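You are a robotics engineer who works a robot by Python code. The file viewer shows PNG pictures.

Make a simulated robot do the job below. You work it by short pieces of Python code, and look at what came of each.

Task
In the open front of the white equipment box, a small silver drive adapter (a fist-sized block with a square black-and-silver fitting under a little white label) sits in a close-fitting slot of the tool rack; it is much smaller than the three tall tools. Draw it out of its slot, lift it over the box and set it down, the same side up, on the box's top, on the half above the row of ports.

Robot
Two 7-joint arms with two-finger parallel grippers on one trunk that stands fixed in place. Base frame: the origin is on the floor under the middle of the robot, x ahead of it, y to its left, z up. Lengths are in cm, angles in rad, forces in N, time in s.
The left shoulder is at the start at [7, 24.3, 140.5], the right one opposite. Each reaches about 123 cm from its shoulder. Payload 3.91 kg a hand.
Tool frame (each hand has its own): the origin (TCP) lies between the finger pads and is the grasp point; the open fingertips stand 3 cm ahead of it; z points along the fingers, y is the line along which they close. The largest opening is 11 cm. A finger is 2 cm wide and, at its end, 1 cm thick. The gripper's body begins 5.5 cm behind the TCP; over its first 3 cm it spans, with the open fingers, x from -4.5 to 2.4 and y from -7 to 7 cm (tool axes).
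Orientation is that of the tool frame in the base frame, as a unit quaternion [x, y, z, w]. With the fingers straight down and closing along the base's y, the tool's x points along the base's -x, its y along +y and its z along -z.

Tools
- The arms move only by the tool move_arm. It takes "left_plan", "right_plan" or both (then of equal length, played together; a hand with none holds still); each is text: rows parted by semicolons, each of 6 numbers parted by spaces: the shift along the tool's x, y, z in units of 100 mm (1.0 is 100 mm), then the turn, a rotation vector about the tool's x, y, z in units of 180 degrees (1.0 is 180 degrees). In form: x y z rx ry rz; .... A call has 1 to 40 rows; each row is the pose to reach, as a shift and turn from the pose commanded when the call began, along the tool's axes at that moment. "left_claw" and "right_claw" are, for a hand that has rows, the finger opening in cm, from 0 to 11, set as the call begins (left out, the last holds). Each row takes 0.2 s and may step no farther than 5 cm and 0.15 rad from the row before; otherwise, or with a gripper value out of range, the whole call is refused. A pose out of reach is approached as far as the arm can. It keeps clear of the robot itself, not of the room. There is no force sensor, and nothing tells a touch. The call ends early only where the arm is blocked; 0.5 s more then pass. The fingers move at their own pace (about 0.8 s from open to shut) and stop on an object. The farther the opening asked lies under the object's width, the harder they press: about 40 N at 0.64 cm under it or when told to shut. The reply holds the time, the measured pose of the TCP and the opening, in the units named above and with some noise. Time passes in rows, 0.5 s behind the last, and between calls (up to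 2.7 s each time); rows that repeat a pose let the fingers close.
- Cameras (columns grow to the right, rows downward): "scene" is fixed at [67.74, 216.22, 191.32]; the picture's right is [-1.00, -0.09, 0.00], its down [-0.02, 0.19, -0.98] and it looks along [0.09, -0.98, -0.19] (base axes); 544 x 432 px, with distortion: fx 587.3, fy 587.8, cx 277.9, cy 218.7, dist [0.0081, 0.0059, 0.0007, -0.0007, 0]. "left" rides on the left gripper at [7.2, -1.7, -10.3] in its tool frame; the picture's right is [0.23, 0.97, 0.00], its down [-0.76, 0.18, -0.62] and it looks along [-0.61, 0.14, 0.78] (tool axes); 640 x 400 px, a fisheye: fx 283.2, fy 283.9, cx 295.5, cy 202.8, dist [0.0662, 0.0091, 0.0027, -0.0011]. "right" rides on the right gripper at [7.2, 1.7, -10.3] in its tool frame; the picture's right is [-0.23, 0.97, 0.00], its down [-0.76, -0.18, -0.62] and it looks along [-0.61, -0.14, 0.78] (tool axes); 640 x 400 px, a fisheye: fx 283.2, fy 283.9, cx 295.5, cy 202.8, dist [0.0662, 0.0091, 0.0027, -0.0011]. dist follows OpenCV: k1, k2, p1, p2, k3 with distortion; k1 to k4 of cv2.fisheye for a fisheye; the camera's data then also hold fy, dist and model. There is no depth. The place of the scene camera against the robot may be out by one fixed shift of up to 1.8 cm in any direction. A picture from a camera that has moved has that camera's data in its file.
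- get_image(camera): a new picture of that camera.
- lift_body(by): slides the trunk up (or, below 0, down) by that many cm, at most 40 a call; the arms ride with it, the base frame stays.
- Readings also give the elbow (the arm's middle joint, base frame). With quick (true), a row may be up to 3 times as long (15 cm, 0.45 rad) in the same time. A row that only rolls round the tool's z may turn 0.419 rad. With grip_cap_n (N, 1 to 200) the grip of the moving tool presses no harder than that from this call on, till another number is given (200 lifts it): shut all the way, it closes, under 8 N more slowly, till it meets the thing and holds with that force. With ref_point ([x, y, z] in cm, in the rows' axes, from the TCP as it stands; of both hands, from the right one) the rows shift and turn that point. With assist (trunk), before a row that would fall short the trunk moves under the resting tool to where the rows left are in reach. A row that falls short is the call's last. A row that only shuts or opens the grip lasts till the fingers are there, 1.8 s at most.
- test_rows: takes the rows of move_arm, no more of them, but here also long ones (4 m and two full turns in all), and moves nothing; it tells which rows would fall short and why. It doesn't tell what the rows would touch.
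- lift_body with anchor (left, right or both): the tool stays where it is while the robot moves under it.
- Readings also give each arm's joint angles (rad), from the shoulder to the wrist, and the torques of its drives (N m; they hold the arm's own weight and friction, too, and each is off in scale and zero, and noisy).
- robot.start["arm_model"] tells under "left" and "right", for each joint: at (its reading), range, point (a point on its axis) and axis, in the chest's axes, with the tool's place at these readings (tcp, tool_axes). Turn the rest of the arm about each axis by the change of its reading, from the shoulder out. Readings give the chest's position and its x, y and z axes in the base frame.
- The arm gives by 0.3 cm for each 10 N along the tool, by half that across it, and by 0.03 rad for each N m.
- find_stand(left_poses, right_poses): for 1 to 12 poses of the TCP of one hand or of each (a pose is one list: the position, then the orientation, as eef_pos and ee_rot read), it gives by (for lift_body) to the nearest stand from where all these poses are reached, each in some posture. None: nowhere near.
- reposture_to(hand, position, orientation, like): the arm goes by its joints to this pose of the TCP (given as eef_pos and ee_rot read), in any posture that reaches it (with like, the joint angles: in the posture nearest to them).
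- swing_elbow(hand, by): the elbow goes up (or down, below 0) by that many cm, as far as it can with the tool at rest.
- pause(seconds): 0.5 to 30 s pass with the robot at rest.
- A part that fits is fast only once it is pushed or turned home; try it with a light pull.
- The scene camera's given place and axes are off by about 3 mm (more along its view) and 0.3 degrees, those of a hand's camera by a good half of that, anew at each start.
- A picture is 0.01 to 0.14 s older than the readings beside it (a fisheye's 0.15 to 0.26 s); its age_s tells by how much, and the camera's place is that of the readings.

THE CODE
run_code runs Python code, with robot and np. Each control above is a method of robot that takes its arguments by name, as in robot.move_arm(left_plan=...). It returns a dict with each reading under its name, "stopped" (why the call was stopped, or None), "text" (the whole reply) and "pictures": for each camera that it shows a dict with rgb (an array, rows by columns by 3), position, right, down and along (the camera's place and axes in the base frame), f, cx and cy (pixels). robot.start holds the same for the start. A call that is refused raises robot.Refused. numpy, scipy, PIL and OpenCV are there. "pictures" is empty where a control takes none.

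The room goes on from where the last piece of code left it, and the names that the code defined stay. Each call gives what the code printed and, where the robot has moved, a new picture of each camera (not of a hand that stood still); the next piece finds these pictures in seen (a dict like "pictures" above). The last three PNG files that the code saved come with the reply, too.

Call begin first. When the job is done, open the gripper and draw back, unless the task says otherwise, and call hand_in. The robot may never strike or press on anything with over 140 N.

Request:
begin()

```text
The code runs in /workdir/runs/start0.
clock: 0.0
left_eef_pos: [46.78, 68.16, 193.71]
left_ee_rot: [0.0, 1.0, 0.0, 0.0]
left_grip_width: 10.99
left_joint angles: [2.686, -0.031, 1.623, 1.082, 0.517, 2.007, 1.864]
left_joint torques: [27.75, -14.13, -8.78, -9.53, -0.13, -0.12, -0.06]
left_elbow: [31.0, 26.29, 188.99]
right_eef_pos: [53.32, 10.8, 187.07]
right_ee_rot: [0.0, 1.0, 0.0, 0.0]
right_grip_width: 10.99
right_joint angles: [2.471, 0.215, -1.454, 1.312, -0.73, 2.007, -1.789]
right_joint torques: [33.27, 8.29, 10.49, -14.0, -0.75, 0.13, 0.1]
right_elbow: [39.94, -32.3, 182.78]
trunk travel left (down, up): [-85.0, 9.0]
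chest position: [1.1, 0.25, 140.5]
chest axes: [[1.0, 0.0004, -0.0075], [-0.0004, 1.0, -0.0023], [0.0075, 0.0023, 1.0]]
at 0 s; pictures: scene, right, left
```

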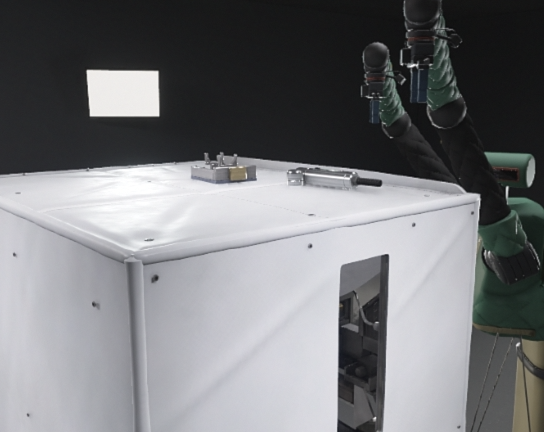

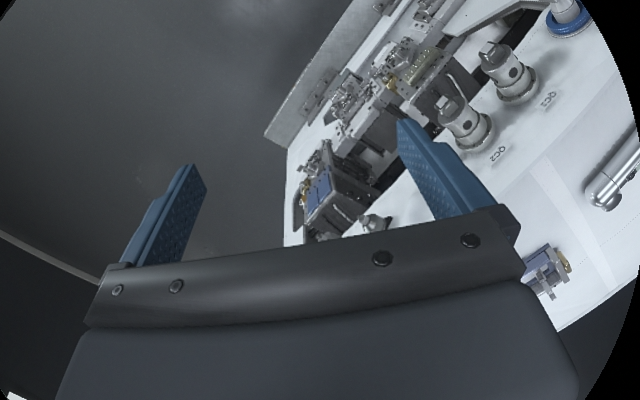

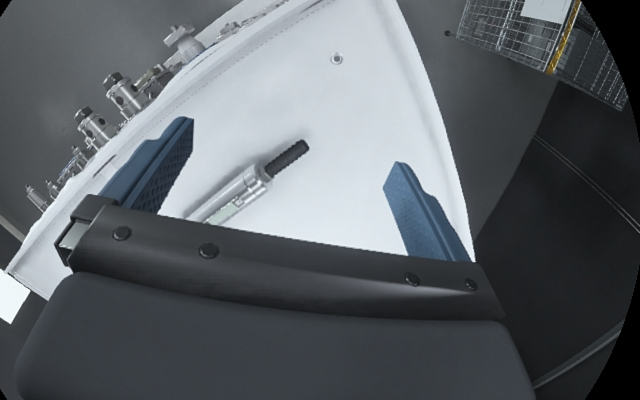

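```python
import cv2, json
from PIL import Image
print(robot.start.keys())
for k,v in robot.start['pictures'].items():
    print(k,{a:(b if a!='rgb' else b.shape) for a,b in v.items()})
print(robot.start['arm_model'])
def save(p,name,s=2):
    im=Image.fromarray(p['rgb']); im=im.resize((im.width*s,im.height*s),Image.LANCZOS); im.save(name)
for k,v in robot.start['pictures'].items(): save(v,k+'0.png')
```

```text
dict_keys(['stopped', 'text', 'clock', 'left_eef_pos', 'left_ee_rot', 'left_grip_width', 'left_joint angles', 'left_joint torques', 'left_elbow', 'right_eef_pos', 'right_ee_rot', 'right_grip_width', 'right_joint angles', 'right_joint torques', 'right_elbow', 'trunk travel left (down, up)', 'chest position', 'chest axes', 'pictures', 'arm_model'])
scene {'position': array([ 67.74, 216.22, 191.32]), 'right': array([-0.9959, -0.0902,  0.    ]), 'down': array([-0.017 ,  0.1873, -0.9822]), 'along': array([ 0.0886, -0.9782, -0.1881]), 'f': 587.3, 'cx': 277.9, 'cy': 218.7, 'fy': 587.8, 'dist': array([ 0.0081,  0.0059,  0.0007, -0.0007,  0.    ]), 'model': 'radial', 'age_s': 0.062, 'rgb': (432, 544, 3)}
right {'position': array([ 46.19,  12.43, 197.32]), 'right': array([ 2.287e-01,  9.734e-01, -1.000e-04]), 'down': array([ 0.7626, -0.1792,  0.6216]), 'along': array([ 0.605 , -0.1422, -0.7834]), 'f': 283.2, 'cx': 295.5, 'cy': 202.8, 'fy': 283.9, 'dist': array([ 0.0662,  0.0091,  0.0027, -0.0011]), 'model': 'fisheye', 'age_s': 0.22, 'rgb': (400, 640, 3)}
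left {'position': array([ 39.6 ,  66.55, 204.11]), 'right': array([-2.298e-01,  9.733e-01, -7.000e-04]), 'down': array([0.7615, 0.1802, 0.6226]), 'along': array([ 0.6061,  0.1425, -0.7825]), 'f': 283.2, 'cx': 295.5, 'cy': 202.8, 'fy': 283.9, 'dist': array([ 0.0662,  0.0091,  0.0027, -0.0011]), 'model': 'fisheye', 'age_s': 0.189, 'rgb': (400, 640, 3)}
{'left': {'at': [2.68571, -0.03072, 1.62228, 1.08245, 0.51592, 2.00678, 1.86454], 'range': [[-1.15192, 2.96706], [-0.40143, 2.56563], [-2.56563, 2.56563], [0.03491, 2.51327], [-2.86234, 2.86234], [-2.00713, 2.00713], [-3.00197, 3.00197]], 'point': [[5.95, 15.27, 0.15], [5.95, 23.93, 0.17], [12.98, 23.4, 14.79], [29.6, 25.87, 48.91], [35.01, 37.86, 58.7], [43.7, 67.27, 73.27], [43.78, 67.29, 67.77]], 'axis': [[0.0, -1.0, -0.0023], [-0.9012, -0.001, 0.4335], [-0.4333, 0.0327, -0.9007], [-0.8993, 0.0505, 0.4345], [-0.256, -0.8662, -0.4291], [-0.9572, 0.2892, -0.0128], [-0.0144, -0.0036, 0.9999]], 'slides': [False, False, False, False, False, False, False], 'tcp': [43.97, 67.33, 54.27], 'tool_axes': [[-0.9999, -0.0004, -0.0144], [-0.0004, 1.0, 0.0035], [0.0144, 0.0036, -0.9999]]}, 'right': {'at': [2.47051, 0.21485, -1.45368, 1.31336, -0.72902, 2.00713, -1.78896], 'range': [[-1.15192, 2.96706], [-0.40143, 2.56563], [-2.56563, 2.56563], [0.03491, 2.51327], [-2.86234, 2.86234], [-2.00713, 2.00713], [-3.00197, 3.00197]], 'point': [[5.95, -15.9, 0.08], [5.95, -24.57, 0.06], [15.71, -28.06, 12.54], [38.64, -32.59, 42.56], [43.8, -20.18, 51.94], [50.26, 9.8, 66.5], [50.34, 9.82, 61.0]], 'axis': [[0.0, -1.0, -0.0023], [0.7878, 0.0014, -0.6159], [0.6018, -0.215, 0.7692], [-0.7977, -0.1156, 0.5918], [0.1903, 0.883, 0.429], [-0.9761, 0.2168, -0.0132], [0.0144, 0.0041, -0.9999]], 'slides': [False, False, False, False, False, False, False],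 'tcp': [50.54, 9.88, 47.51], 'tool_axes': [[-0.9999, 0.0004, -0.0144], [0.0004, 1.0, 0.0041], [0.0144, 0.0041, -0.9999]]}}
at 0 s; pictures: scene0.png, right0.png, left0.png
```

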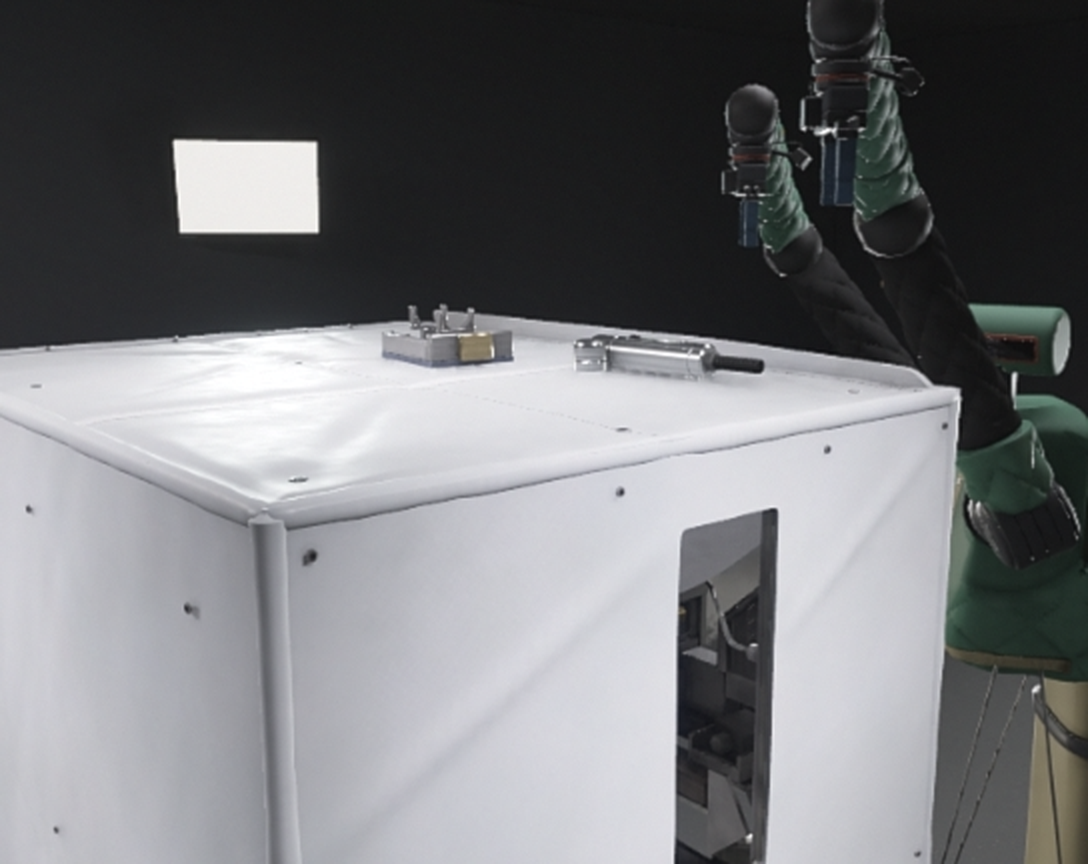

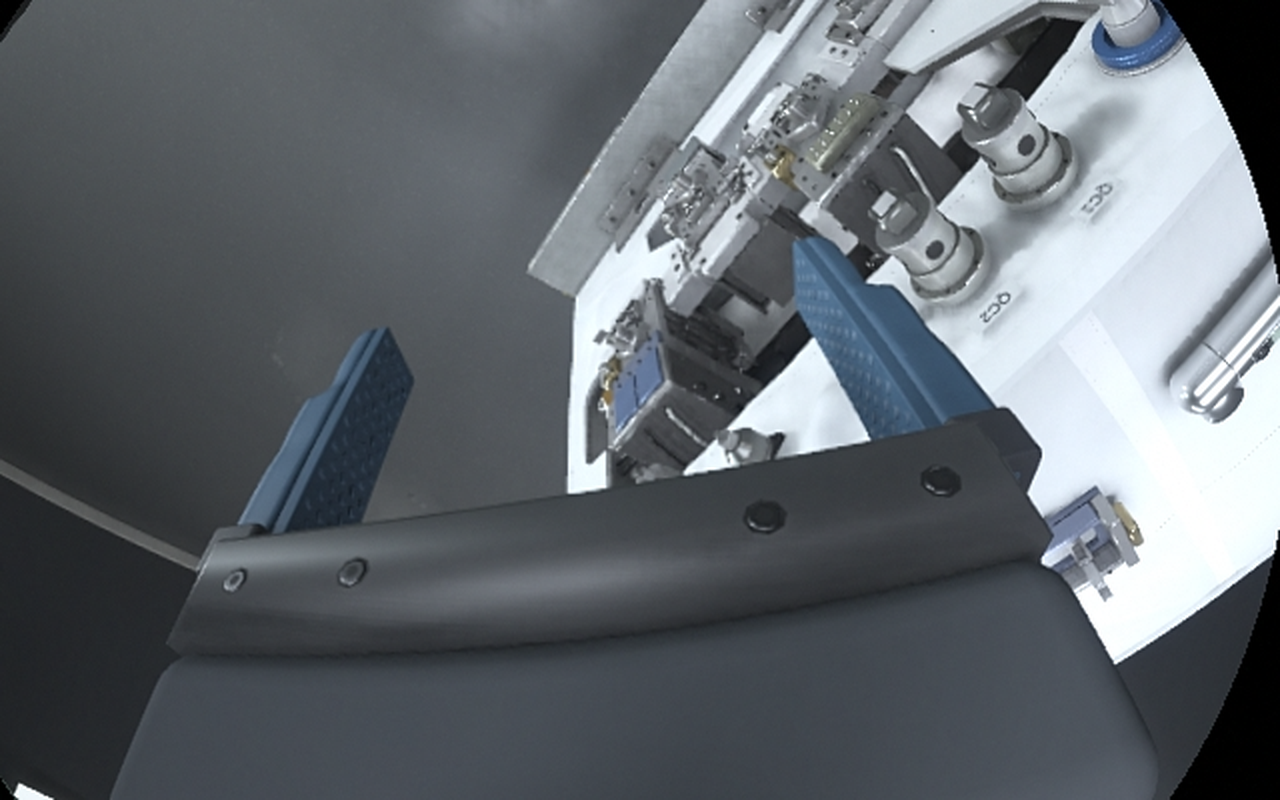

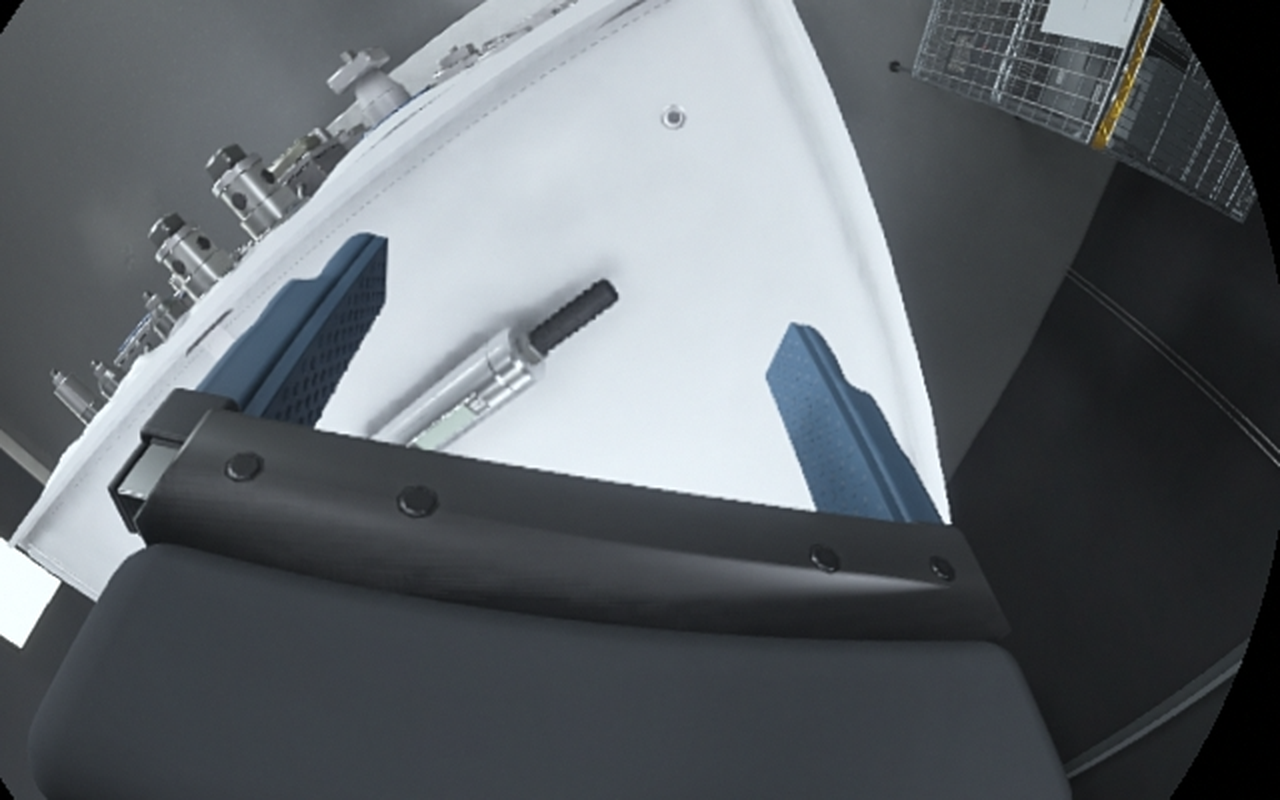

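```python
from scipy.spatial.transform import Rotation as Rot
np.set_printoptions(precision=2,suppress=True,linewidth=160)
def Kmat(p): return np.array([[p['f'],0,p['cx']],[0,p.get('fy',p['f']),p['cy']],[0,0,1.]])
def Rc(p): return np.array([p['right'],p['down'],p['along']]).T
def ray(p,u,v):
    if p['model']=='fisheye':
        x=(u-p['cx'])/p['f']; y=(v-p['cy'])/p['fy']; rd=np.hypot(x,y); k=p['dist']; th=rd
        for i in range(30):
            f=th*(1+k[0]*th**2+k[1]*th**4+k[2]*th**6+k[3]*th**8)-rd
            df=1+3*k[0]*th**2+5*k[1]*th**4+7*k[2]*th**6+9*k[3]*th**8
            th-=f/df
        d=np.array([np.sin(th)*x/max(rd,1e-9),np.sin(th)*y/max(rd,1e-9),np.cos(th)])
    else:
        q=cv2.undistortPoints(np.array([[[u,v]]],float),Kmat(p),np.array(p['dist']))[0,0]
        d=np.array([q[0],q[1],1.])
    d=Rc(p)@d
    return np.array(p['position'],float),d/np.linalg.norm(d)
def proj(p,X):
    X=np.atleast_2d(np.array(X,float)); c=(X-p['position'])@Rc(p)
    if p['model']=='fisheye':
        r=np.hypot(c[:,0],c[:,1]); th=np.arctan2(r,c[:,2]); k=p['dist']
        td=th*(1+k[0]*th**2+k[1]*th**4+k[2]*th**6+k[3]*th**8)
        return np.c_[p['cx']+p['f']*td*c[:,0]/np.maximum(r,1e-9),p['cy']+p['fy']*td*c[:,1]/np.maximum(r,1e-9)]
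    return cv2.projectPoints(c,np.zeros(3),np.zeros(3),Kmat(p),np.array(p['dist']))[0][:,0]
def tri(obs):
    A=np.zeros((3,3));b=np.zeros(3)
    rs=[ray(*o) for o in obs]
    for o,d in rs:
        M=np.eye(3)-np.outer(d,d);A+=M;b+=M@o
    X=np.linalg.solve(A,b)
    return X,[float(np.linalg.norm(np.cross(X-o,d))) for o,d in rs]
def onplane(p,u,v,n,c):
    o,d=ray(p,u,v); n=np.array(n,float); return o+d*(c-n@o)/(n@d)
P0=robot.start['pictures']; S0,R0,L0=P0['scene'],P0['right'],P0['left']
print('handle end',tri([(S0,381,183),(L0,305,145)]))
print('hole',tri([(S0,427,196),(L0,336.5,58.5)]))
print('wrench head',tri([(S0,291,174),(R0,597,197)]))
print('gold',tri([(S0,238,173),(R0,564,262)]))
```

```text
handle end (array([ 55.18,  71.31, 172.68]), [0.30747743614319567, 0.3074774361432094])
hole (array([ 44.32,  72.49, 169.91]), [0.10103722818815197, 0.10103722818815819])
wrench head (array([ 77.66,  56.51, 172.08]), [1.401230732747785, 1.4012307327478002])
gold (array([ 92.93,  55.95, 172.46]), [0.8131604222463666, 0.8131604222463144])
at 0 s; pictures: none, as the robot has not moved
```

```python
for nm,(u,v) in dict(near=(133,259),right=(479,196),far=(238,160),leftedge=(0,202),backedge=(0,176)).items():
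    print(nm,onplane(S0,u,v,[0,0,1],170))
for uv in [(395,0),(440,110),(472,255),(290,3),(200,55),(110,135),(10,270),(45,298)]:
    print(uv,onplane(L0,*uv,[0,0,1],170))
print('ports',tri([(R0,490,52),(L0,113,80)]),tri([(R0,443,103),(L0,83,112)]))
```

```text
near [ 95.53 137.47 170.  ]
right [ 32.    71.87 170.  ]
far [105.15 -18.46 170.  ]
leftedge [142.16  90.93 170.  ]
backedge [169.91  42.93 170.  ]
(395, 0) [ 35.83  76.88 170.  ]
(440, 110) [ 46.37  87.78 170.  ]
(472, 255) [ 71.02 111.58 170.  ]
(290, 3) [ 39.43  65.88 170.  ]
(200, 55) [ 47.08  56.77 170.  ]
(110, 135) [ 60.01  43.66 170.  ]
(10, 270) [109.71  -2.87 170.  ]
(45, 298) [120.78   5.51 170.  ]
ports (array([ 55.49,  38.23, 159.35]), [0.05071973222470526, 0.05071973222471864]) (array([ 62.43,  30.78, 159.2 ]), [0.028083906745969077, 0.02808390674596563])
at 0 s; pictures: none, as the robot has not moved
```

```python
from scipy.optimize import least_squares
AM=robot.start['arm_model']
state=dict(robot.start)
def upd(r):
    for k,v in r.items():
        if k not in('pictures','text'): state[k]=v
    return r
def fk(hand,q,chest=None,axes=None):
    m=AM[hand]; R=np.eye(3); t=np.zeros(3); pts=[]
    for i in range(7):
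        p=np.array(m['point'][i]); a=np.array(m['axis'][i]); a=a/np.linalg.norm(a)
        pts.append(R@p+t)
        Ri=Rot.from_rotvec(a*(q[i]-m['at'][i])).as_matrix()
        t=R@(p-Ri@p)+t; R=R@Ri
    tcp=R@np.array(m['tcp'])+t; Rt=R@np.array(m['tool_axes']).T
    C=np.array(state['chest axes'] if axes is None else axes).T; c=np.array(state['chest position'] if chest is None else chest)
    return C@tcp+c,C@Rt,np.array(pts)@C.T+c
print(fk('right',state['right_joint angles']))
def ik(hand,pos,Rm,q0,chest=None,w=0.02):
    rg=np.array(AM[hand]['range']); q0=np.clip(q0,rg[:,0]+1e-3,rg[:,1]-1e-3)
    def f(q):
        p,R,_=fk(hand,q,chest); return np.r_[(p-pos),30*Rot.from_matrix(R@Rm.T).as_rotvec(),w*(q-q0)]
    s=least_squares(f,q0,bounds=(rg[:,0],rg[:,1]),max_nfev=80)
    return s.x,np.linalg.norm(s.fun[:6])
U=np.array([1,-1,0])/2**.5; N=np.array([1,1,0])/2**.5; Z=np.array([0,0,1.])
def frame(z,x):
    z=np.array(z,float);z/=np.linalg.norm(z);x=np.array(x,float);x=x-z*(x@z);x/=np.linalg.norm(x)
    return np.array([x,np.cross(z,x),z]).T
def cur(hand): return np.array(state[hand+'_eef_pos'],float),Rot.from_quat(state[hand+'_ee_rot']).as_matrix()
def rows_to(hand,wps,step=4.0,ang=0.12,hold=0,start=None):
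    p0,R0_=cur(hand) if start is None else start; p,R=p0,R0_; rows=[]
    for pw,Rw in wps:
        pw=np.array(pw,float); Rw=R if Rw is None else Rw
        rv=Rot.from_matrix(R.T@Rw).as_rotvec()
        n=max(1,int(np.ceil(max(np.linalg.norm(pw-p)/step,np.linalg.norm(rv)/ang))))
        for i in range(1,n+1):
            pi=p+(pw-p)*i/n; Ri=R@Rot.from_rotvec(rv*i/n).as_matrix()
            rows.append(np.r_[R0_.T@(pi-p0)/10,Rot.from_matrix(R0_.T@Ri).as_rotvec()/np.pi])
        p,R=pw,Rw
    rows+= [rows[-1]]*hold
    return rows
def fmt(rows): return '; '.join(' '.join('%.5f'%x for x in r) for r in rows)
for nm,Rm in dict(xup=frame(N,Z),xdown=frame(N,-Z),xright=frame(N,U),xleft=frame(N,-U)).items():
    for pos in [(45,-5,150),(55,10,125)]:
        q,e=ik('right',np.array(pos),Rm,np.array(state['right_joint angles']))
        print(nm,pos,q,round(e,2),fk('right',q)[2][3])
```

```text
(array([ 52.04,  10.23, 187.67]), array([[-1.  ,  0.  ,  0.01],
       [ 0.  ,  1.  ,  0.  ],
       [-0.01,  0.  , -1.  ]]), array([[  7.06, -15.65, 140.57],
       [  7.06, -24.32, 140.57],
       [ 16.91, -27.78, 152.99],
       [ 40.05, -32.23, 182.86],
       [ 45.29, -19.82, 192.19],
       [ 51.88,  10.18, 206.66],
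       [ 51.92,  10.19, 201.16]]))
xup (45, -5, 150) [ 2.64  0.85 -2.3   2.51 -0.05 -0.46 -0.89] 11.44 [ 27.49 -63.26 172.28]
xup (55, 10, 125) [ 1.24  0.62 -1.66  2.43 -0.37 -1.04 -1.6 ] 0.0 [ 50.63 -52.65 125.14]
xdown (45, -5, 150) [ 2.11  1.01 -1.72  2.51 -2.61  0.56 -1.64] 11.45 [ 34.94 -67.99 156.52]
xdown (55, 10, 125) [ 0.23  0.2  -0.65  2.43 -2.86  0.89 -3.  ] 1.87 [ 22.32 -32.77  89.24]
xright (45, -5, 150) [ 2.3   0.98 -1.93  2.51 -2.76  0.5  -3.  ] 11.44 [ 32.61 -67.21 161.72]
xright (55, 10, 125) [ 1.77  0.51 -1.84  2.46 -2.86  1.14 -3.  ] 12.54 [ 55.28 -47.52 149.29]
xleft (45, -5, 150) [ 2.09  1.01 -1.69  2.51 -2.59  0.56 -0.09] 11.45 [ 35.18 -68.02 156.01]
xleft (55, 10, 125) [ 0.09 -0.01 -0.56  2.43 -2.86  0.95 -1.7 ] 0.0 [ 14.8  -21.92  86.96]
at 0 s; pictures: none, as the robot has not moved
```

```python
def B(u,n,z): return u*U+n*N+z*Z
def toB(p): p=np.array(p); return np.stack([p@U,p@N,p[...,2]],-1)
def ori(pitch=0,yaw=0,roll=0):
    # fingers along N, pitched down by pitch, yawed left by yaw (deg); camera on top
    R=frame(N,Z)
    R=Rot.from_rotvec(-U*np.radians(pitch)).as_matrix()@R
    R=Rot.from_rotvec(Z*np.radians(yaw)).as_matrix()@R
    return R@Rot.from_rotvec([0,0,np.radians(roll)]).as_matrix()
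print(ori(20))
print(toB(cur('right')[0]))
for pos,Rm in [(B(35,38,165),ori(15)),(B(40,38,170),ori(20)),(B(45,40,160),ori(10,10))]:
    q,e=ik('right',pos,Rm,np.array(state['right_joint angles'])); print(q,e,toB(fk('right',q)[2][3]))
    rows=rows_to('right',[(B(40,30,185),None),(pos,Rm)])
    print(len(rows)); r=robot.test_rows(right_plan=fmt(rows)); print(r['text'])
```

```text
[[ 0.24  0.71  0.66]
 [ 0.24 -0.71  0.66]
 [ 0.94 -0.   -0.34]]
[ 30.07  45.34 187.07]
[ 2.18  0.8  -1.42  2.39 -2.03  0.92  1.27] 0.0023600133431960985 [ 71.03 -14.57 163.99]
27
every row is in reach
[ 2.35  0.85 -1.56  2.25 -1.72  0.81  1.01] 0.0013383793820417526 [ 68.49 -20.03 167.67]
26
every row is in reach
[ 1.84  0.95 -1.32  2.32 -2.02  0.63  0.88] 0.0005508296771337503 [ 75.09 -18.67 150.5 ]
26
every row is in reach
at 0 s; pictures: scene
```

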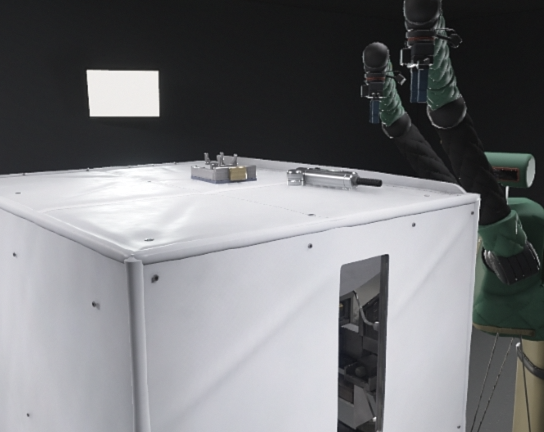

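```python
pics={}
def show(r):
    for h in('right',):
        p,R=cur(h); print(h,'pos',p,'B',toB(p),'z',toB(R[:,2]),'x',toB(R[:,0]),'grip',state[h+'_grip_width'],'q',np.array(state[h+'_joint angles']),'elbowB',toB(state[h+'_elbow']),'tq',np.array(state[h+'_joint torques']))
    print('stopped',r.get('stopped'),'chest',state['chest position'])
def go(hand,wps,claw=None,step=4.0,ang=0.12,hold=1,**kw):
    rows=rows_to(hand,wps,step,ang,hold)
    a={hand+'_plan':fmt(rows)}
    if claw is not None: a[hand+'_claw']=claw
    r=upd(robot.move_arm(**a,**kw)); show(r)
    if r['stopped']: print(r['text'])
    return r
def snap(name,cam='right',s=2):
    robot.pause(seconds=0.5)
    r=upd(robot.get_image(camera=cam)); p=r['pictures'][cam]; pics[name]=p; save(p,name+'.png',s); return p
r=go('right',[(B(40,30,185),None),(B(35,38,165),ori(15))])
snap('v1')
```

```text
right pos [ 51.5    1.82 165.02] B [ 35.13  37.7  165.02] z [-0.    0.97 -0.26] x [-0.    0.26  0.97] grip 10.99 q [ 2.72  0.76 -1.97  2.4  -2.11  0.57  1.55] elbowB [ 59.57 -23.84 177.68] tq [ 20.2  -11.4    9.11 -17.26  -1.4    0.07   0.04]
stopped None chest [0.83, 0.0, 140.47]
at 7 s; pictures: scene, right, v1.png
```

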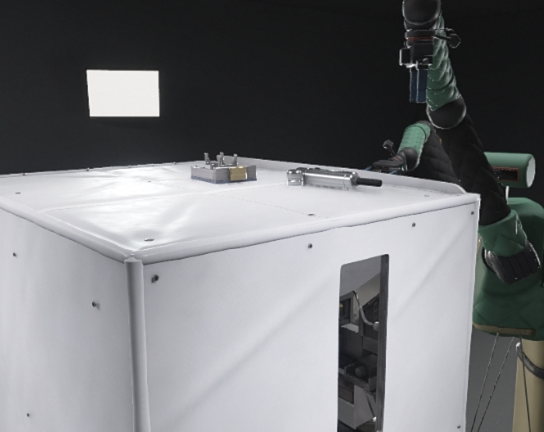

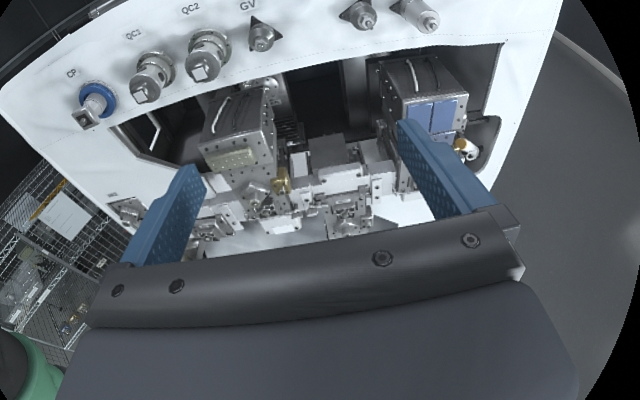

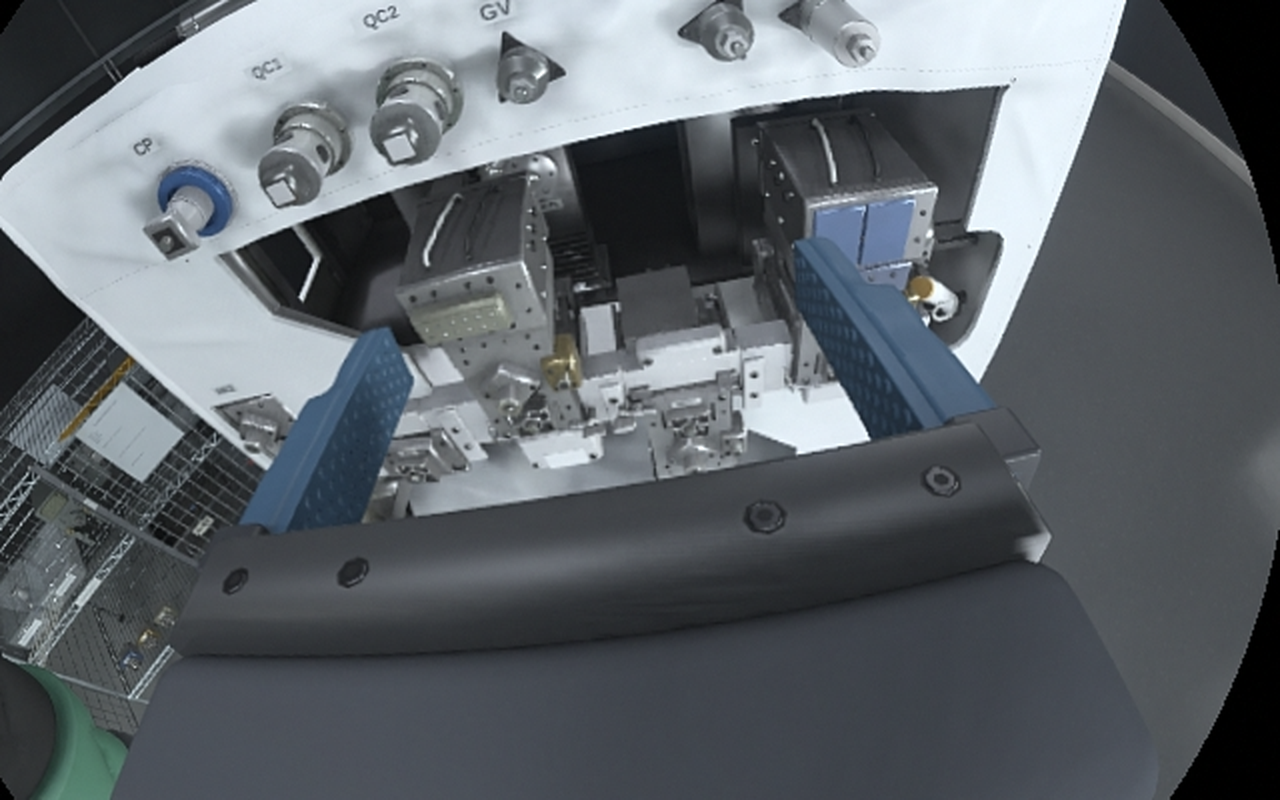

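```python
V1=pics['v1']
print('QC1',tri([(R0,490,52),(L0,113,80),(V1,140,96)]))
print('blue tool corner',toB(tri([(R0,304,222),(V1,407,106)])[0]),tri([(R0,304,222),(V1,407,106)])[1])
print('gold',toB(tri([(R0,391,83),(V1,282,181)])[0]),tri([(R0,391,83),(V1,282,181)])[1])
for pos,Rm in [(B(40,42,140),ori(0)),(B(35,42,120),ori(0)),(B(30,42,115),ori(-10)),(B(25,42,110),ori(0))]:
    q,e=ik('right',pos,Rm,np.array(state['right_joint angles'])); print(q,e,toB(fk('right',q)[2][3]))
    rows=rows_to('right',[(pos,Rm)])
    print(len(rows)); r=robot.test_rows(right_plan=fmt(rows)); print(r['text'])
```

```text
QC1 (array([ 55.39,  38.25, 159.36]), [0.14707216207419585, 0.038046971164506664, 0.1833286914200617])
blue tool corner [ 52.04  61.74 153.24] [4.119972984922883, 4.119972984922921]
gold [ 26.09  70.16 129.48] [0.28880360434380714, 0.28880360434380736]
[ 0.91  0.66 -0.9   2.51 -2.86  0.96  0.9 ] 0.00020649883185049907 [ 69.83  -8.44 114.98]
7
right hand would fall short: row 4, 5, 6, 7 (row 4: joint 4 at its end (1 is at the shoulder); short by 2.0 cm and 0.017 rad; the last pose is in reach with the trunk moved by -5.0 cm; with assist the robot looks for a place from which the rows are in reach)
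[ 0.09  0.26 -0.59  2.44 -2.86  0.76  0.07] 0.00015993645083479458 [ 36.06 -15.6   88.18]
12
right hand would fall short: row 3, 4, 5, 6, 7, 8, 9, 10, 11, 12 (row 3: joint 4 at its end (1 is at the shoulder); short by 1.5 cm and 0.017 rad; another posture of the arm reaches the last pose; with assist the robot looks for a place from which the rows are in reach)
[-0.1   0.2  -0.63  2.36 -2.86  0.42 -0.13] 0.00010641415835601454 [ 26.76 -20.11  87.  ]
13
right hand would fall short: row 3, 4, 5, 6, 7, 8, 9, 10, 11, 12, 13 (row 3: joint 4 at its end (1 is at the shoulder); short by 3.0 cm and 0.035 rad; another posture of the arm reaches the last pose; with assist the robot looks for a place from which the rows are in reach)
[-0.24  0.07 -0.63  2.35 -2.86  0.58 -0.32] 0.00014194541855773403 [ 16.32 -20.7   87.21]
15
right hand would fall short: row 3, 4, 5, 6, 7, 8, 9, 10, 11, 12, 13, 14, 15 (row 3: joint 4 at its end (1 is at the shoulder); short by 2.4 cm and 0.017 rad; another posture of the arm reaches the last pose; with assist the robot looks for a place from which the rows are in reach)
at 7 s; pictures: scene
```

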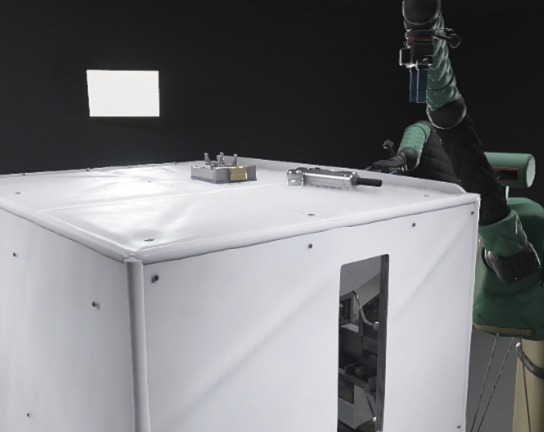

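```python
wps=[(B(48,42,160),ori(10,5)),(B(50,43,140),ori(0,10))]
r=robot.test_rows(right_plan=fmt(rows_to('right',wps))); print(r['text'])
if 'every row' in r['text']:
    go('right',wps); snap('v2')
```

```text
every row is in reach
right pos [ 65.63  -4.9  139.91] B [ 49.87  42.94 139.91] z [-0.17  0.99 -0.  ] x [0. 0. 1.] grip 10.99 q [ 1.33  0.99 -1.31  2.36 -2.88  0.41  1.23] elbowB [ 75.22 -20.51 133.87] tq [34.3   8.04 15.69 -2.31 -1.12 -0.12  0.11]
stopped None chest [1.15, -0.06, 140.72]
at 12 s; pictures: scene, right, v2.png
```

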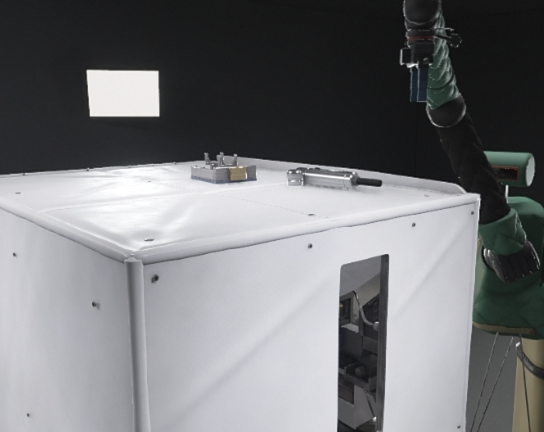

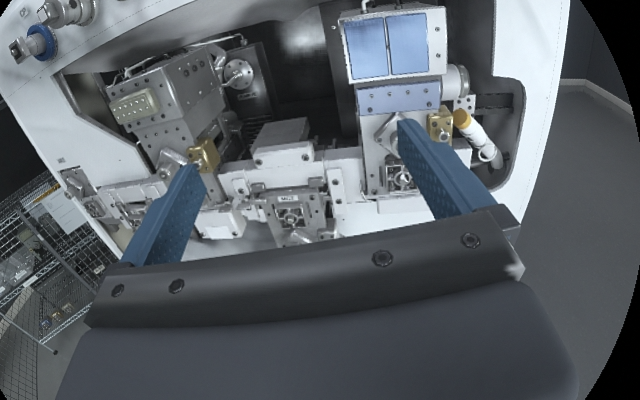

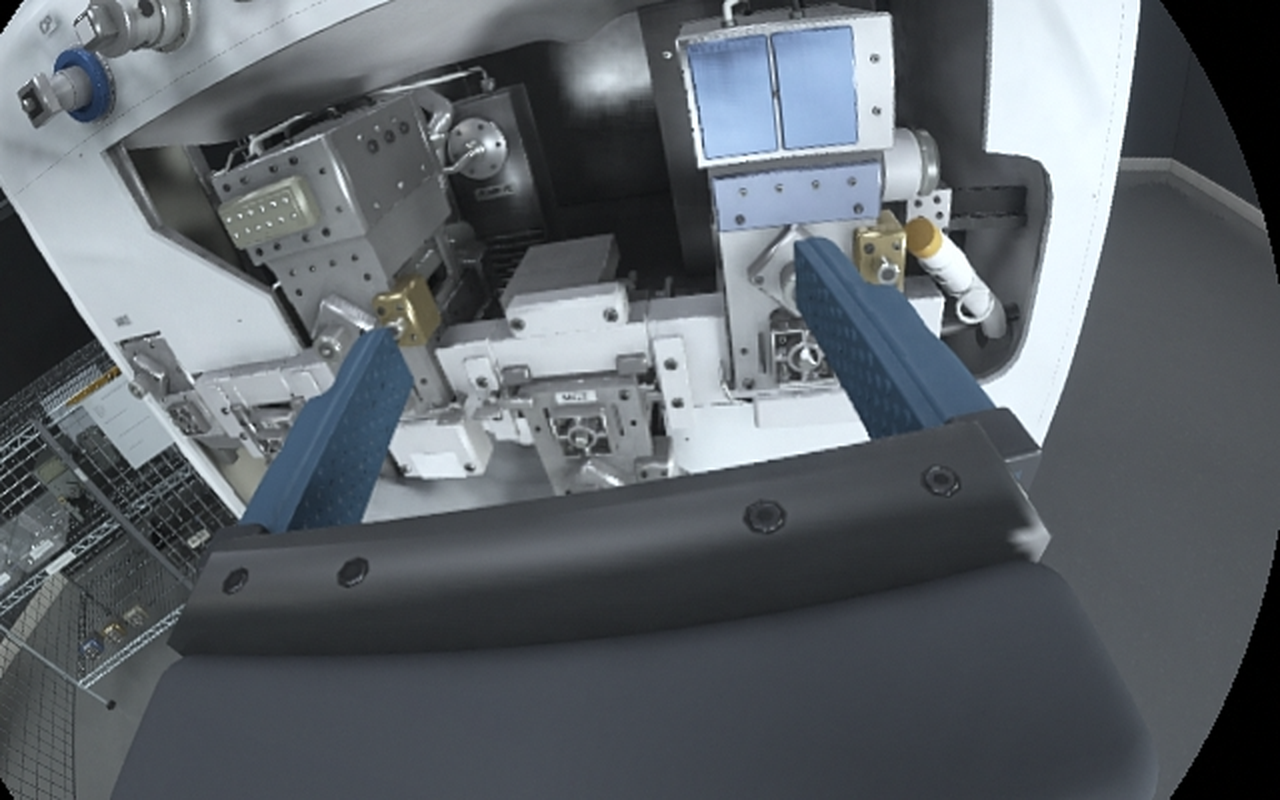

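```python
V2=pics['v2']
for a in ([(V1,282,181),(V2,202,153),(R0,391,83)],[(V1,407,106),(V2,344,22)],[(V1,345,213),(V2,290,217)],[(V1,130,215),(V2,76,184)]):
    X,e=tri(a); print(toB(X),np.array(e))
wps=[(B(48,43,120),ori(0,10)),(B(30,43,115),ori(0,10))]
r=robot.test_rows(right_plan=fmt(rows_to('right',wps))); print(r['text'])
```

```text
[ 26.11  70.48 129.05] [0.24 0.15 0.37]
[ 52.35  69.11 144.1 ] [0.05 0.05]
[ 38.66  68.98 114.88] [0.03 0.03]
[-18.99  73.33 125.84] [0.47 0.47]
every row is in reach
at 12 s; pictures: scene
```

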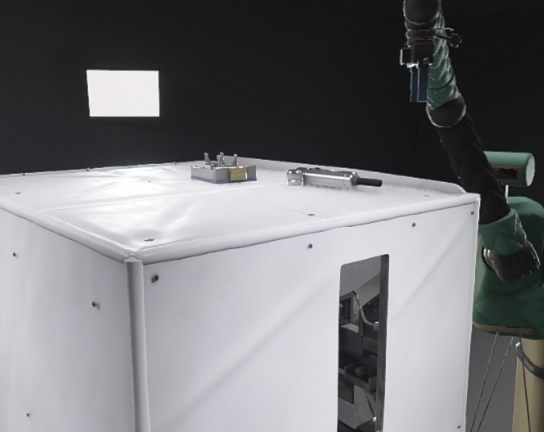

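```python
go('right',wps); snap('v3')
```

```text
right pos [ 51.49   9.04 115.17] B [ 30.02  42.8  115.17] z [-0.18  0.98 -0.  ] x [0. 0. 1.] grip 10.99 q [ 0.12  0.39 -0.74  2.39 -2.78  0.6   0.06] elbowB [ 40.81 -18.77  90.23] tq [16.27  5.46  4.79 10.37 -0.91 -0.79  0.12]
stopped None chest [0.63, 0.14, 140.45]
at 16 s; pictures: scene, right, left, v3.png
```

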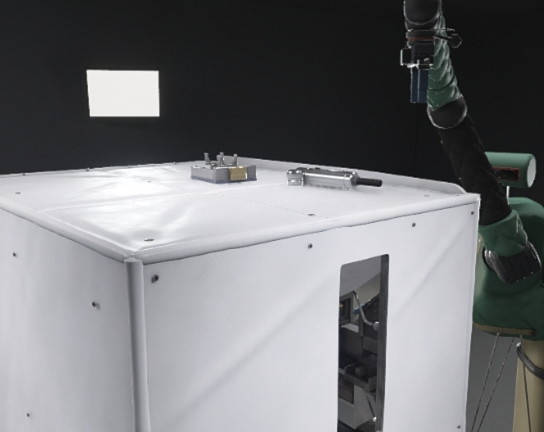

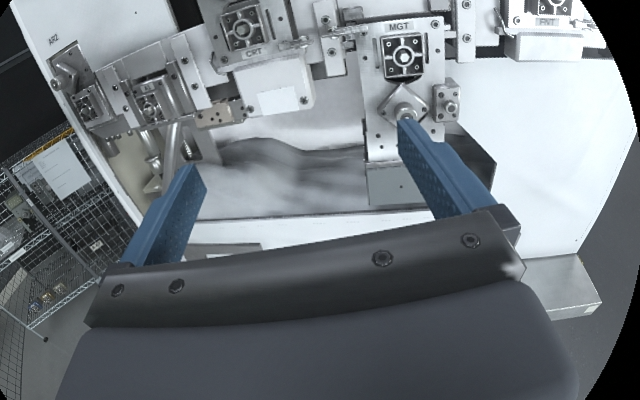

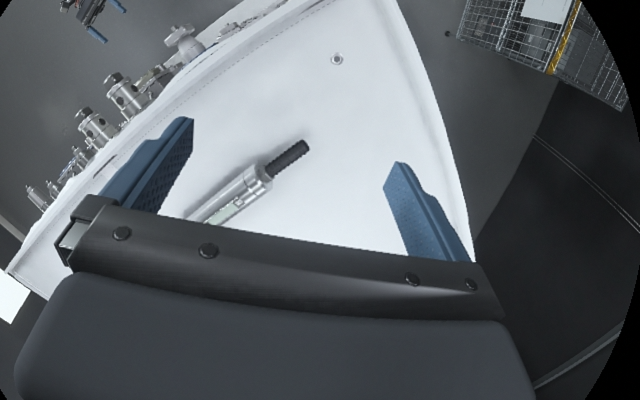

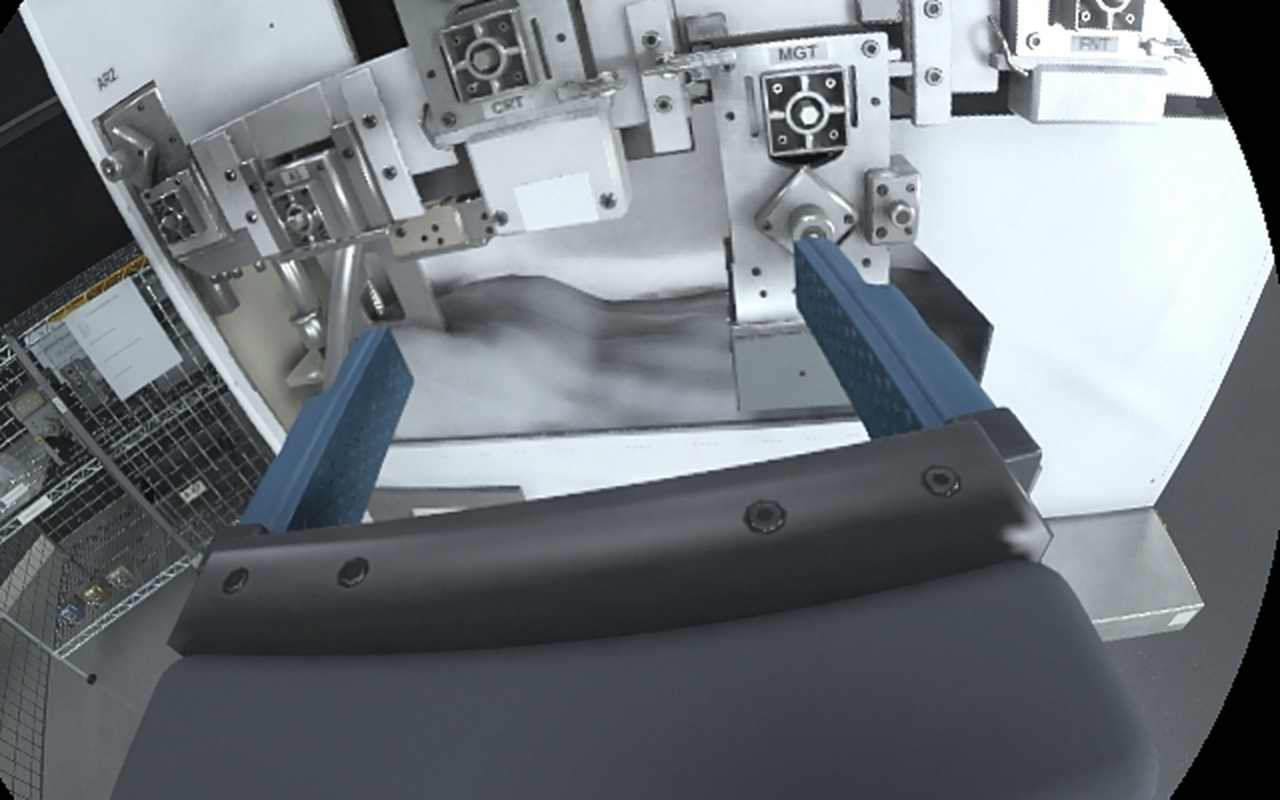

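```python
V3=pics['v3']
for a in ([(V3,150,108),(V2,135,216),(V1,207,232)],[(V3,86,110),(V2,92,208)],[(V3,404,57),(V2,290,217)],[(V3,600,303),(R0,265,135)]):
    X,e=tri(a); print(toB(X),np.array(e))
for wps in ([(B(5,48,115),ori(0,0))],[(B(5,48,113),ori(-10,0))],[(B(5,48,113),ori(-10,10))]):
    r=robot.test_rows(right_plan=fmt(rows_to('right',wps))); print(r['text'])
    q,e=ik('right',*wps[-1],np.array(state['right_joint angles'])); print(q,e,toB(fk('right',q)[2][3]))
```

```text
[ -0.09  70.75 114.8 ] [0.81 1.17 0.67]
[-20.46  74.23 117.29] [0.1 0.1]
[ 38.49  69.51 114.27] [0.12 0.12]
[82.71 60.   67.65] [0.01 0.01]
right hand would fall short: row 4, 5, 6, 7 (row 4: the arm would meet the robot's body; short by 3.5 cm and 0.017 rad; another posture of the arm reaches the last pose; with assist the robot looks for a place from which the rows are in reach)
[-0.65 -0.4  -0.84  2.25 -2.86  0.57 -0.96] 0.9979510208618932 [-14.2  -15.18 100.16]
right hand would fall short: row 4, 5, 6, 7 (row 4: the arm would meet the robot's body; short by 1.6 cm and 0.017 rad; another posture of the arm reaches the last pose; with assist the robot looks for a place from which the rows are in reach)
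[-0.48 -0.23 -0.88  2.18 -2.86  0.32 -0.76] 3.838449198074116e-05 [ -4.26 -17.05  93.24]
right hand would fall short: row 6, 7 (row 6: the arm would meet the robot's body; short by 2.3 cm and 0.017 rad; another posture of the arm reaches the last pose; with assist the robot looks for a place from which the rows are in reach)
[-0.28 -0.1  -0.93  2.2  -2.86  0.4  -0.52] 2.876978300700616e-05 [  7.23 -15.7   88.41]
at 16 s; pictures: scene
```

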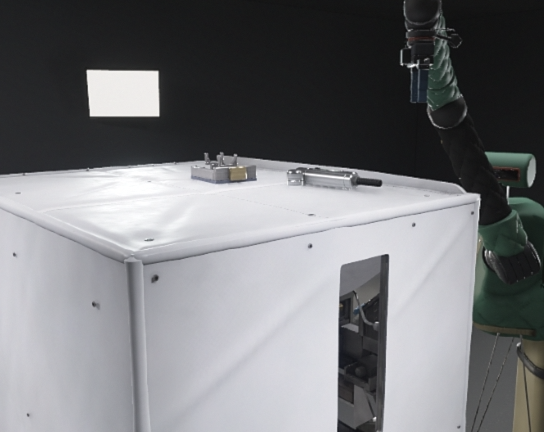

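```python
rg=np.array(AM['right']['range'])
def sols(hand,pos,Rm,n=60,chest=None):
    rng=np.random.default_rng(0); out=[]
    for i in range(n):
        q0=rng.uniform(rg[:,0],rg[:,1]); q,e=ik(hand,pos,Rm,q0,chest,w=0.001)
        if e<0.1:
            m=np.min(np.minimum(q-rg[:,0],rg[:,1]-q)); out.append((m,q,toB(fk(hand,q,chest)[2][3])))
    out.sort(key=lambda a:-a[0]); return out
for pos,Rm in [(B(30,43,115),ori(0,10)),(B(0,70,115),ori(0)),(B(0,50,115),ori(0)),(B(20,85,176),ori(0))]:
    print(toB(pos))
    for m,q,e in sols('right',pos,Rm,40)[:8]: print('  ',round(m,2),q,e)
```

```text
[ 30.  43. 115.]
   0.15 [ 0.77  0.69 -1.41  2.37 -0.46 -0.63 -1.85] [ 66.33 -12.88 109.4 ]
   0.15 [ 0.7   0.68 -1.34  2.37 -0.4  -0.6  -1.94] [ 64.65 -13.92 107.16]
   0.15 [ 0.58  0.65 -1.21  2.37 -0.28 -0.56 -2.13] [ 61.31 -15.51 103.36]
   0.15 [ 1.56  0.52 -2.23  2.37 -0.77 -1.07 -1.07] [ 73.27   4.57 137.76]
   0.15 [ 0.42  0.59 -1.04  2.37 -0.08 -0.54 -2.42] [ 55.79 -17.22  98.42]
   0.15 [ 0.28  0.51 -0.9   2.37  0.13 -0.54 -2.72] [ 49.74 -18.2   94.3 ]
   0.15 [ 1.17  0.68 -1.83  2.37  2.46  0.81  1.72] [ 72.59  -5.78 122.47]
   0.15 [ 1.1   0.69 -1.75  2.37  2.49  0.77  1.66] [ 71.85  -7.22 120.05]
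[ -0.  70. 115.]
   0.24 [ 0.86 -0.16 -1.58  1.76  2.59  1.07  1.31] [ 41.5   24.48 106.15]
   0.24 [ 0.87 -0.16 -1.58  1.76  2.59  1.08  1.33] [ 41.8   24.78 106.66]
   0.23 [ 0.72 -0.17 -1.47  1.76 -0.59 -0.99 -1.97] [ 37.8   21.23 101.24]
   0.22 [ 0.62 -0.18 -1.4   1.76  2.53  0.94  1.07] [34.62 18.96 98.3 ]
   0.21 [ 0.54 -0.2  -1.35  1.76 -0.62 -0.89 -2.17] [31.65 17.1  96.21]
   0.14 [ 0.34 -0.26 -1.2   1.76  2.52  0.75  0.72] [22.79 12.56 92.5 ]
   0.14 [ 0.32 -0.26 -1.19  1.76  2.53  0.74  0.7 ] [22.   12.21 92.31]
   0.13 [ 1.4  -0.27 -1.96  1.76 -0.31 -1.33 -1.26] [ 44.92  35.49 130.71]
[ -0.  50. 115.]
   0.34 [ 1.   -0.05 -1.86  2.17 -0.59 -1.48 -1.7 ] [ 49.29  23.46 110.69]
   0.34 [ 0.48  0.02 -1.54  2.17 -0.72 -1.13 -2.16] [38.    7.27 92.7 ]
   0.34 [ 0.04 -0.06 -1.26  2.17 -0.69 -0.81 -2.6 ] [19.57 -5.43 86.82]
   0.34 [ 0.26 -0.   -1.4   2.17 -0.73 -0.97 -2.36] [29.68  0.64 88.51]
   0.34 [ 0.18 -0.02 -1.35  2.17 -0.72 -0.91 -2.44] [26.17 -1.67 87.57]
   0.34 [ 0.46  0.02 -1.52  2.17  2.42  1.12  0.96] [37.25  6.59 92.18]
   0.34 [ 0.45  0.02 -1.51  2.17  2.41  1.11  0.95] [36.81  6.21 91.89]
   0.28 [-0.12 -0.12 -1.17  2.17  2.53  0.7   0.32] [11.51 -9.13 87.41]
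[ 20.  85. 176.]
   0.32 [ 2.16 -0.08 -1.58  1.34 -2.46  0.66  1.45] [ 47.7   24.74 170.16]
   0.32 [ 2.17 -0.08 -1.6   1.34 -2.46  0.65  1.47] [ 47.41  24.47 170.74]
   0.32 [ 2.11 -0.08 -1.53  1.34 -2.47  0.69  1.39] [ 48.45  25.54 168.43]
   0.31 [ 2.04 -0.09 -1.44  1.34  0.65 -0.73 -1.85] [ 49.42  26.95 165.35]
   0.3 [ 1.99 -0.1  -1.37  1.34 -2.51  0.77  1.22] [ 49.9   28.09 162.84]
   0.3 [ 1.97 -0.1  -1.34  1.34 -2.52  0.78  1.2 ] [ 50.    28.5  161.96]
   0.29 [ 1.95 -0.11 -1.31  1.34 -2.53  0.8   1.17] [ 50.08  28.93 160.99]
   0.2 [ 2.57 -0.2  -2.11  1.34  0.56 -0.37 -0.93] [ 33.35  18.36 183.5 ]
at 16 s; pictures: none, as the robot has not moved
```

```python
q0=np.array(state['right_joint angles'])
q1,e=ik('right',B(32,42,117),ori(0,10),np.array([0.9,0.69,-1.55,2.37,-0.55,-0.7,-1.7]));print(q1,e)
for t in np.linspace(0,1,9):
    p,R,pts=fk('right',q0+(q1-q0)*t); print(toB(p),toB(pts[3]),toB(pts[5]))
```

```text
[ 0.94  0.75 -1.53  2.4  -0.51 -0.66 -1.68] 1.7123927485756896e-06
[ 29.56  42.01 115.57] [ 40.93 -19.06  90.14] [ 32.91  23.32 115.54]
[ 24.64  41.51 119.12] [ 45.69 -17.21  91.99] [ 32.05  24.22 116.54]
[ 21.56  40.25 122.08] [ 50.21 -15.6   94.35] [ 31.43  24.77 117.2 ]
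[ 20.33  39.15 124.29] [ 54.44 -14.26  97.15] [ 31.12  25.04 117.55]
[ 20.69  38.81 125.54] [ 58.35 -13.23 100.35] [ 31.17  25.07 117.65]
[ 22.28  39.37 125.56] [ 61.9  -12.53 103.88] [ 31.61  24.89 117.58]
[ 24.8   40.54 124.14] [ 65.06 -12.19 107.66] [ 32.46  24.52 117.4 ]
[ 28.08  41.68 121.21] [ 67.81 -12.21 111.63] [ 33.7   23.99 117.18]
[ 32.  42. 117.] [ 70.13 -12.61 115.7 ] [ 35.3   23.3  117.01]
at 16 s; pictures: none, as the robot has not moved
```

```python
r=upd(robot.reposture_to(hand='right',position=list(B(32,42,117)),orientation=list(Rot.from_matrix(ori(0,10)).as_quat()),like=list(q1)))
show(r)
wps=[(B(0,50,115),ori(-10,0))]
r=robot.test_rows(right_plan=fmt(rows_to('right',wps))); print(r['text'])
if 'every row' in r['text']:
    go('right',wps); snap('v4')
```

```text
right pos [ 52.3    7.1  117.04] B [ 31.96  42.   117.04] z [-0.17  0.99 -0.  ] x [-0.  0.  1.] grip 10.99 q [ 1.11  0.74 -1.72  2.42 -0.62 -0.76 -1.52] elbowB [ 72.7   -9.49 121.54] tq [32.99  7.74 12.79  5.26 -1.47  0.11  0.1 ]
stopped None chest [1.01, 0.02, 140.29]
every row is in reach
right pos [ 35.27  35.39 115.15] B [ -0.08  49.96 115.15] z [0.   0.98 0.17] x [ 0.   -0.17  0.98] grip 10.99 q [ 0.81  0.01 -1.8   2.15 -0.89 -1.32 -1.78] elbowB [ 46.97  17.59 102.69] tq [26.49 -9.52 11.64  8.   -1.82  0.41  0.1 ]
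stopped None chest [0.87, 0.47, 140.44]
at 24 s; pictures: scene, right, v4.png
```

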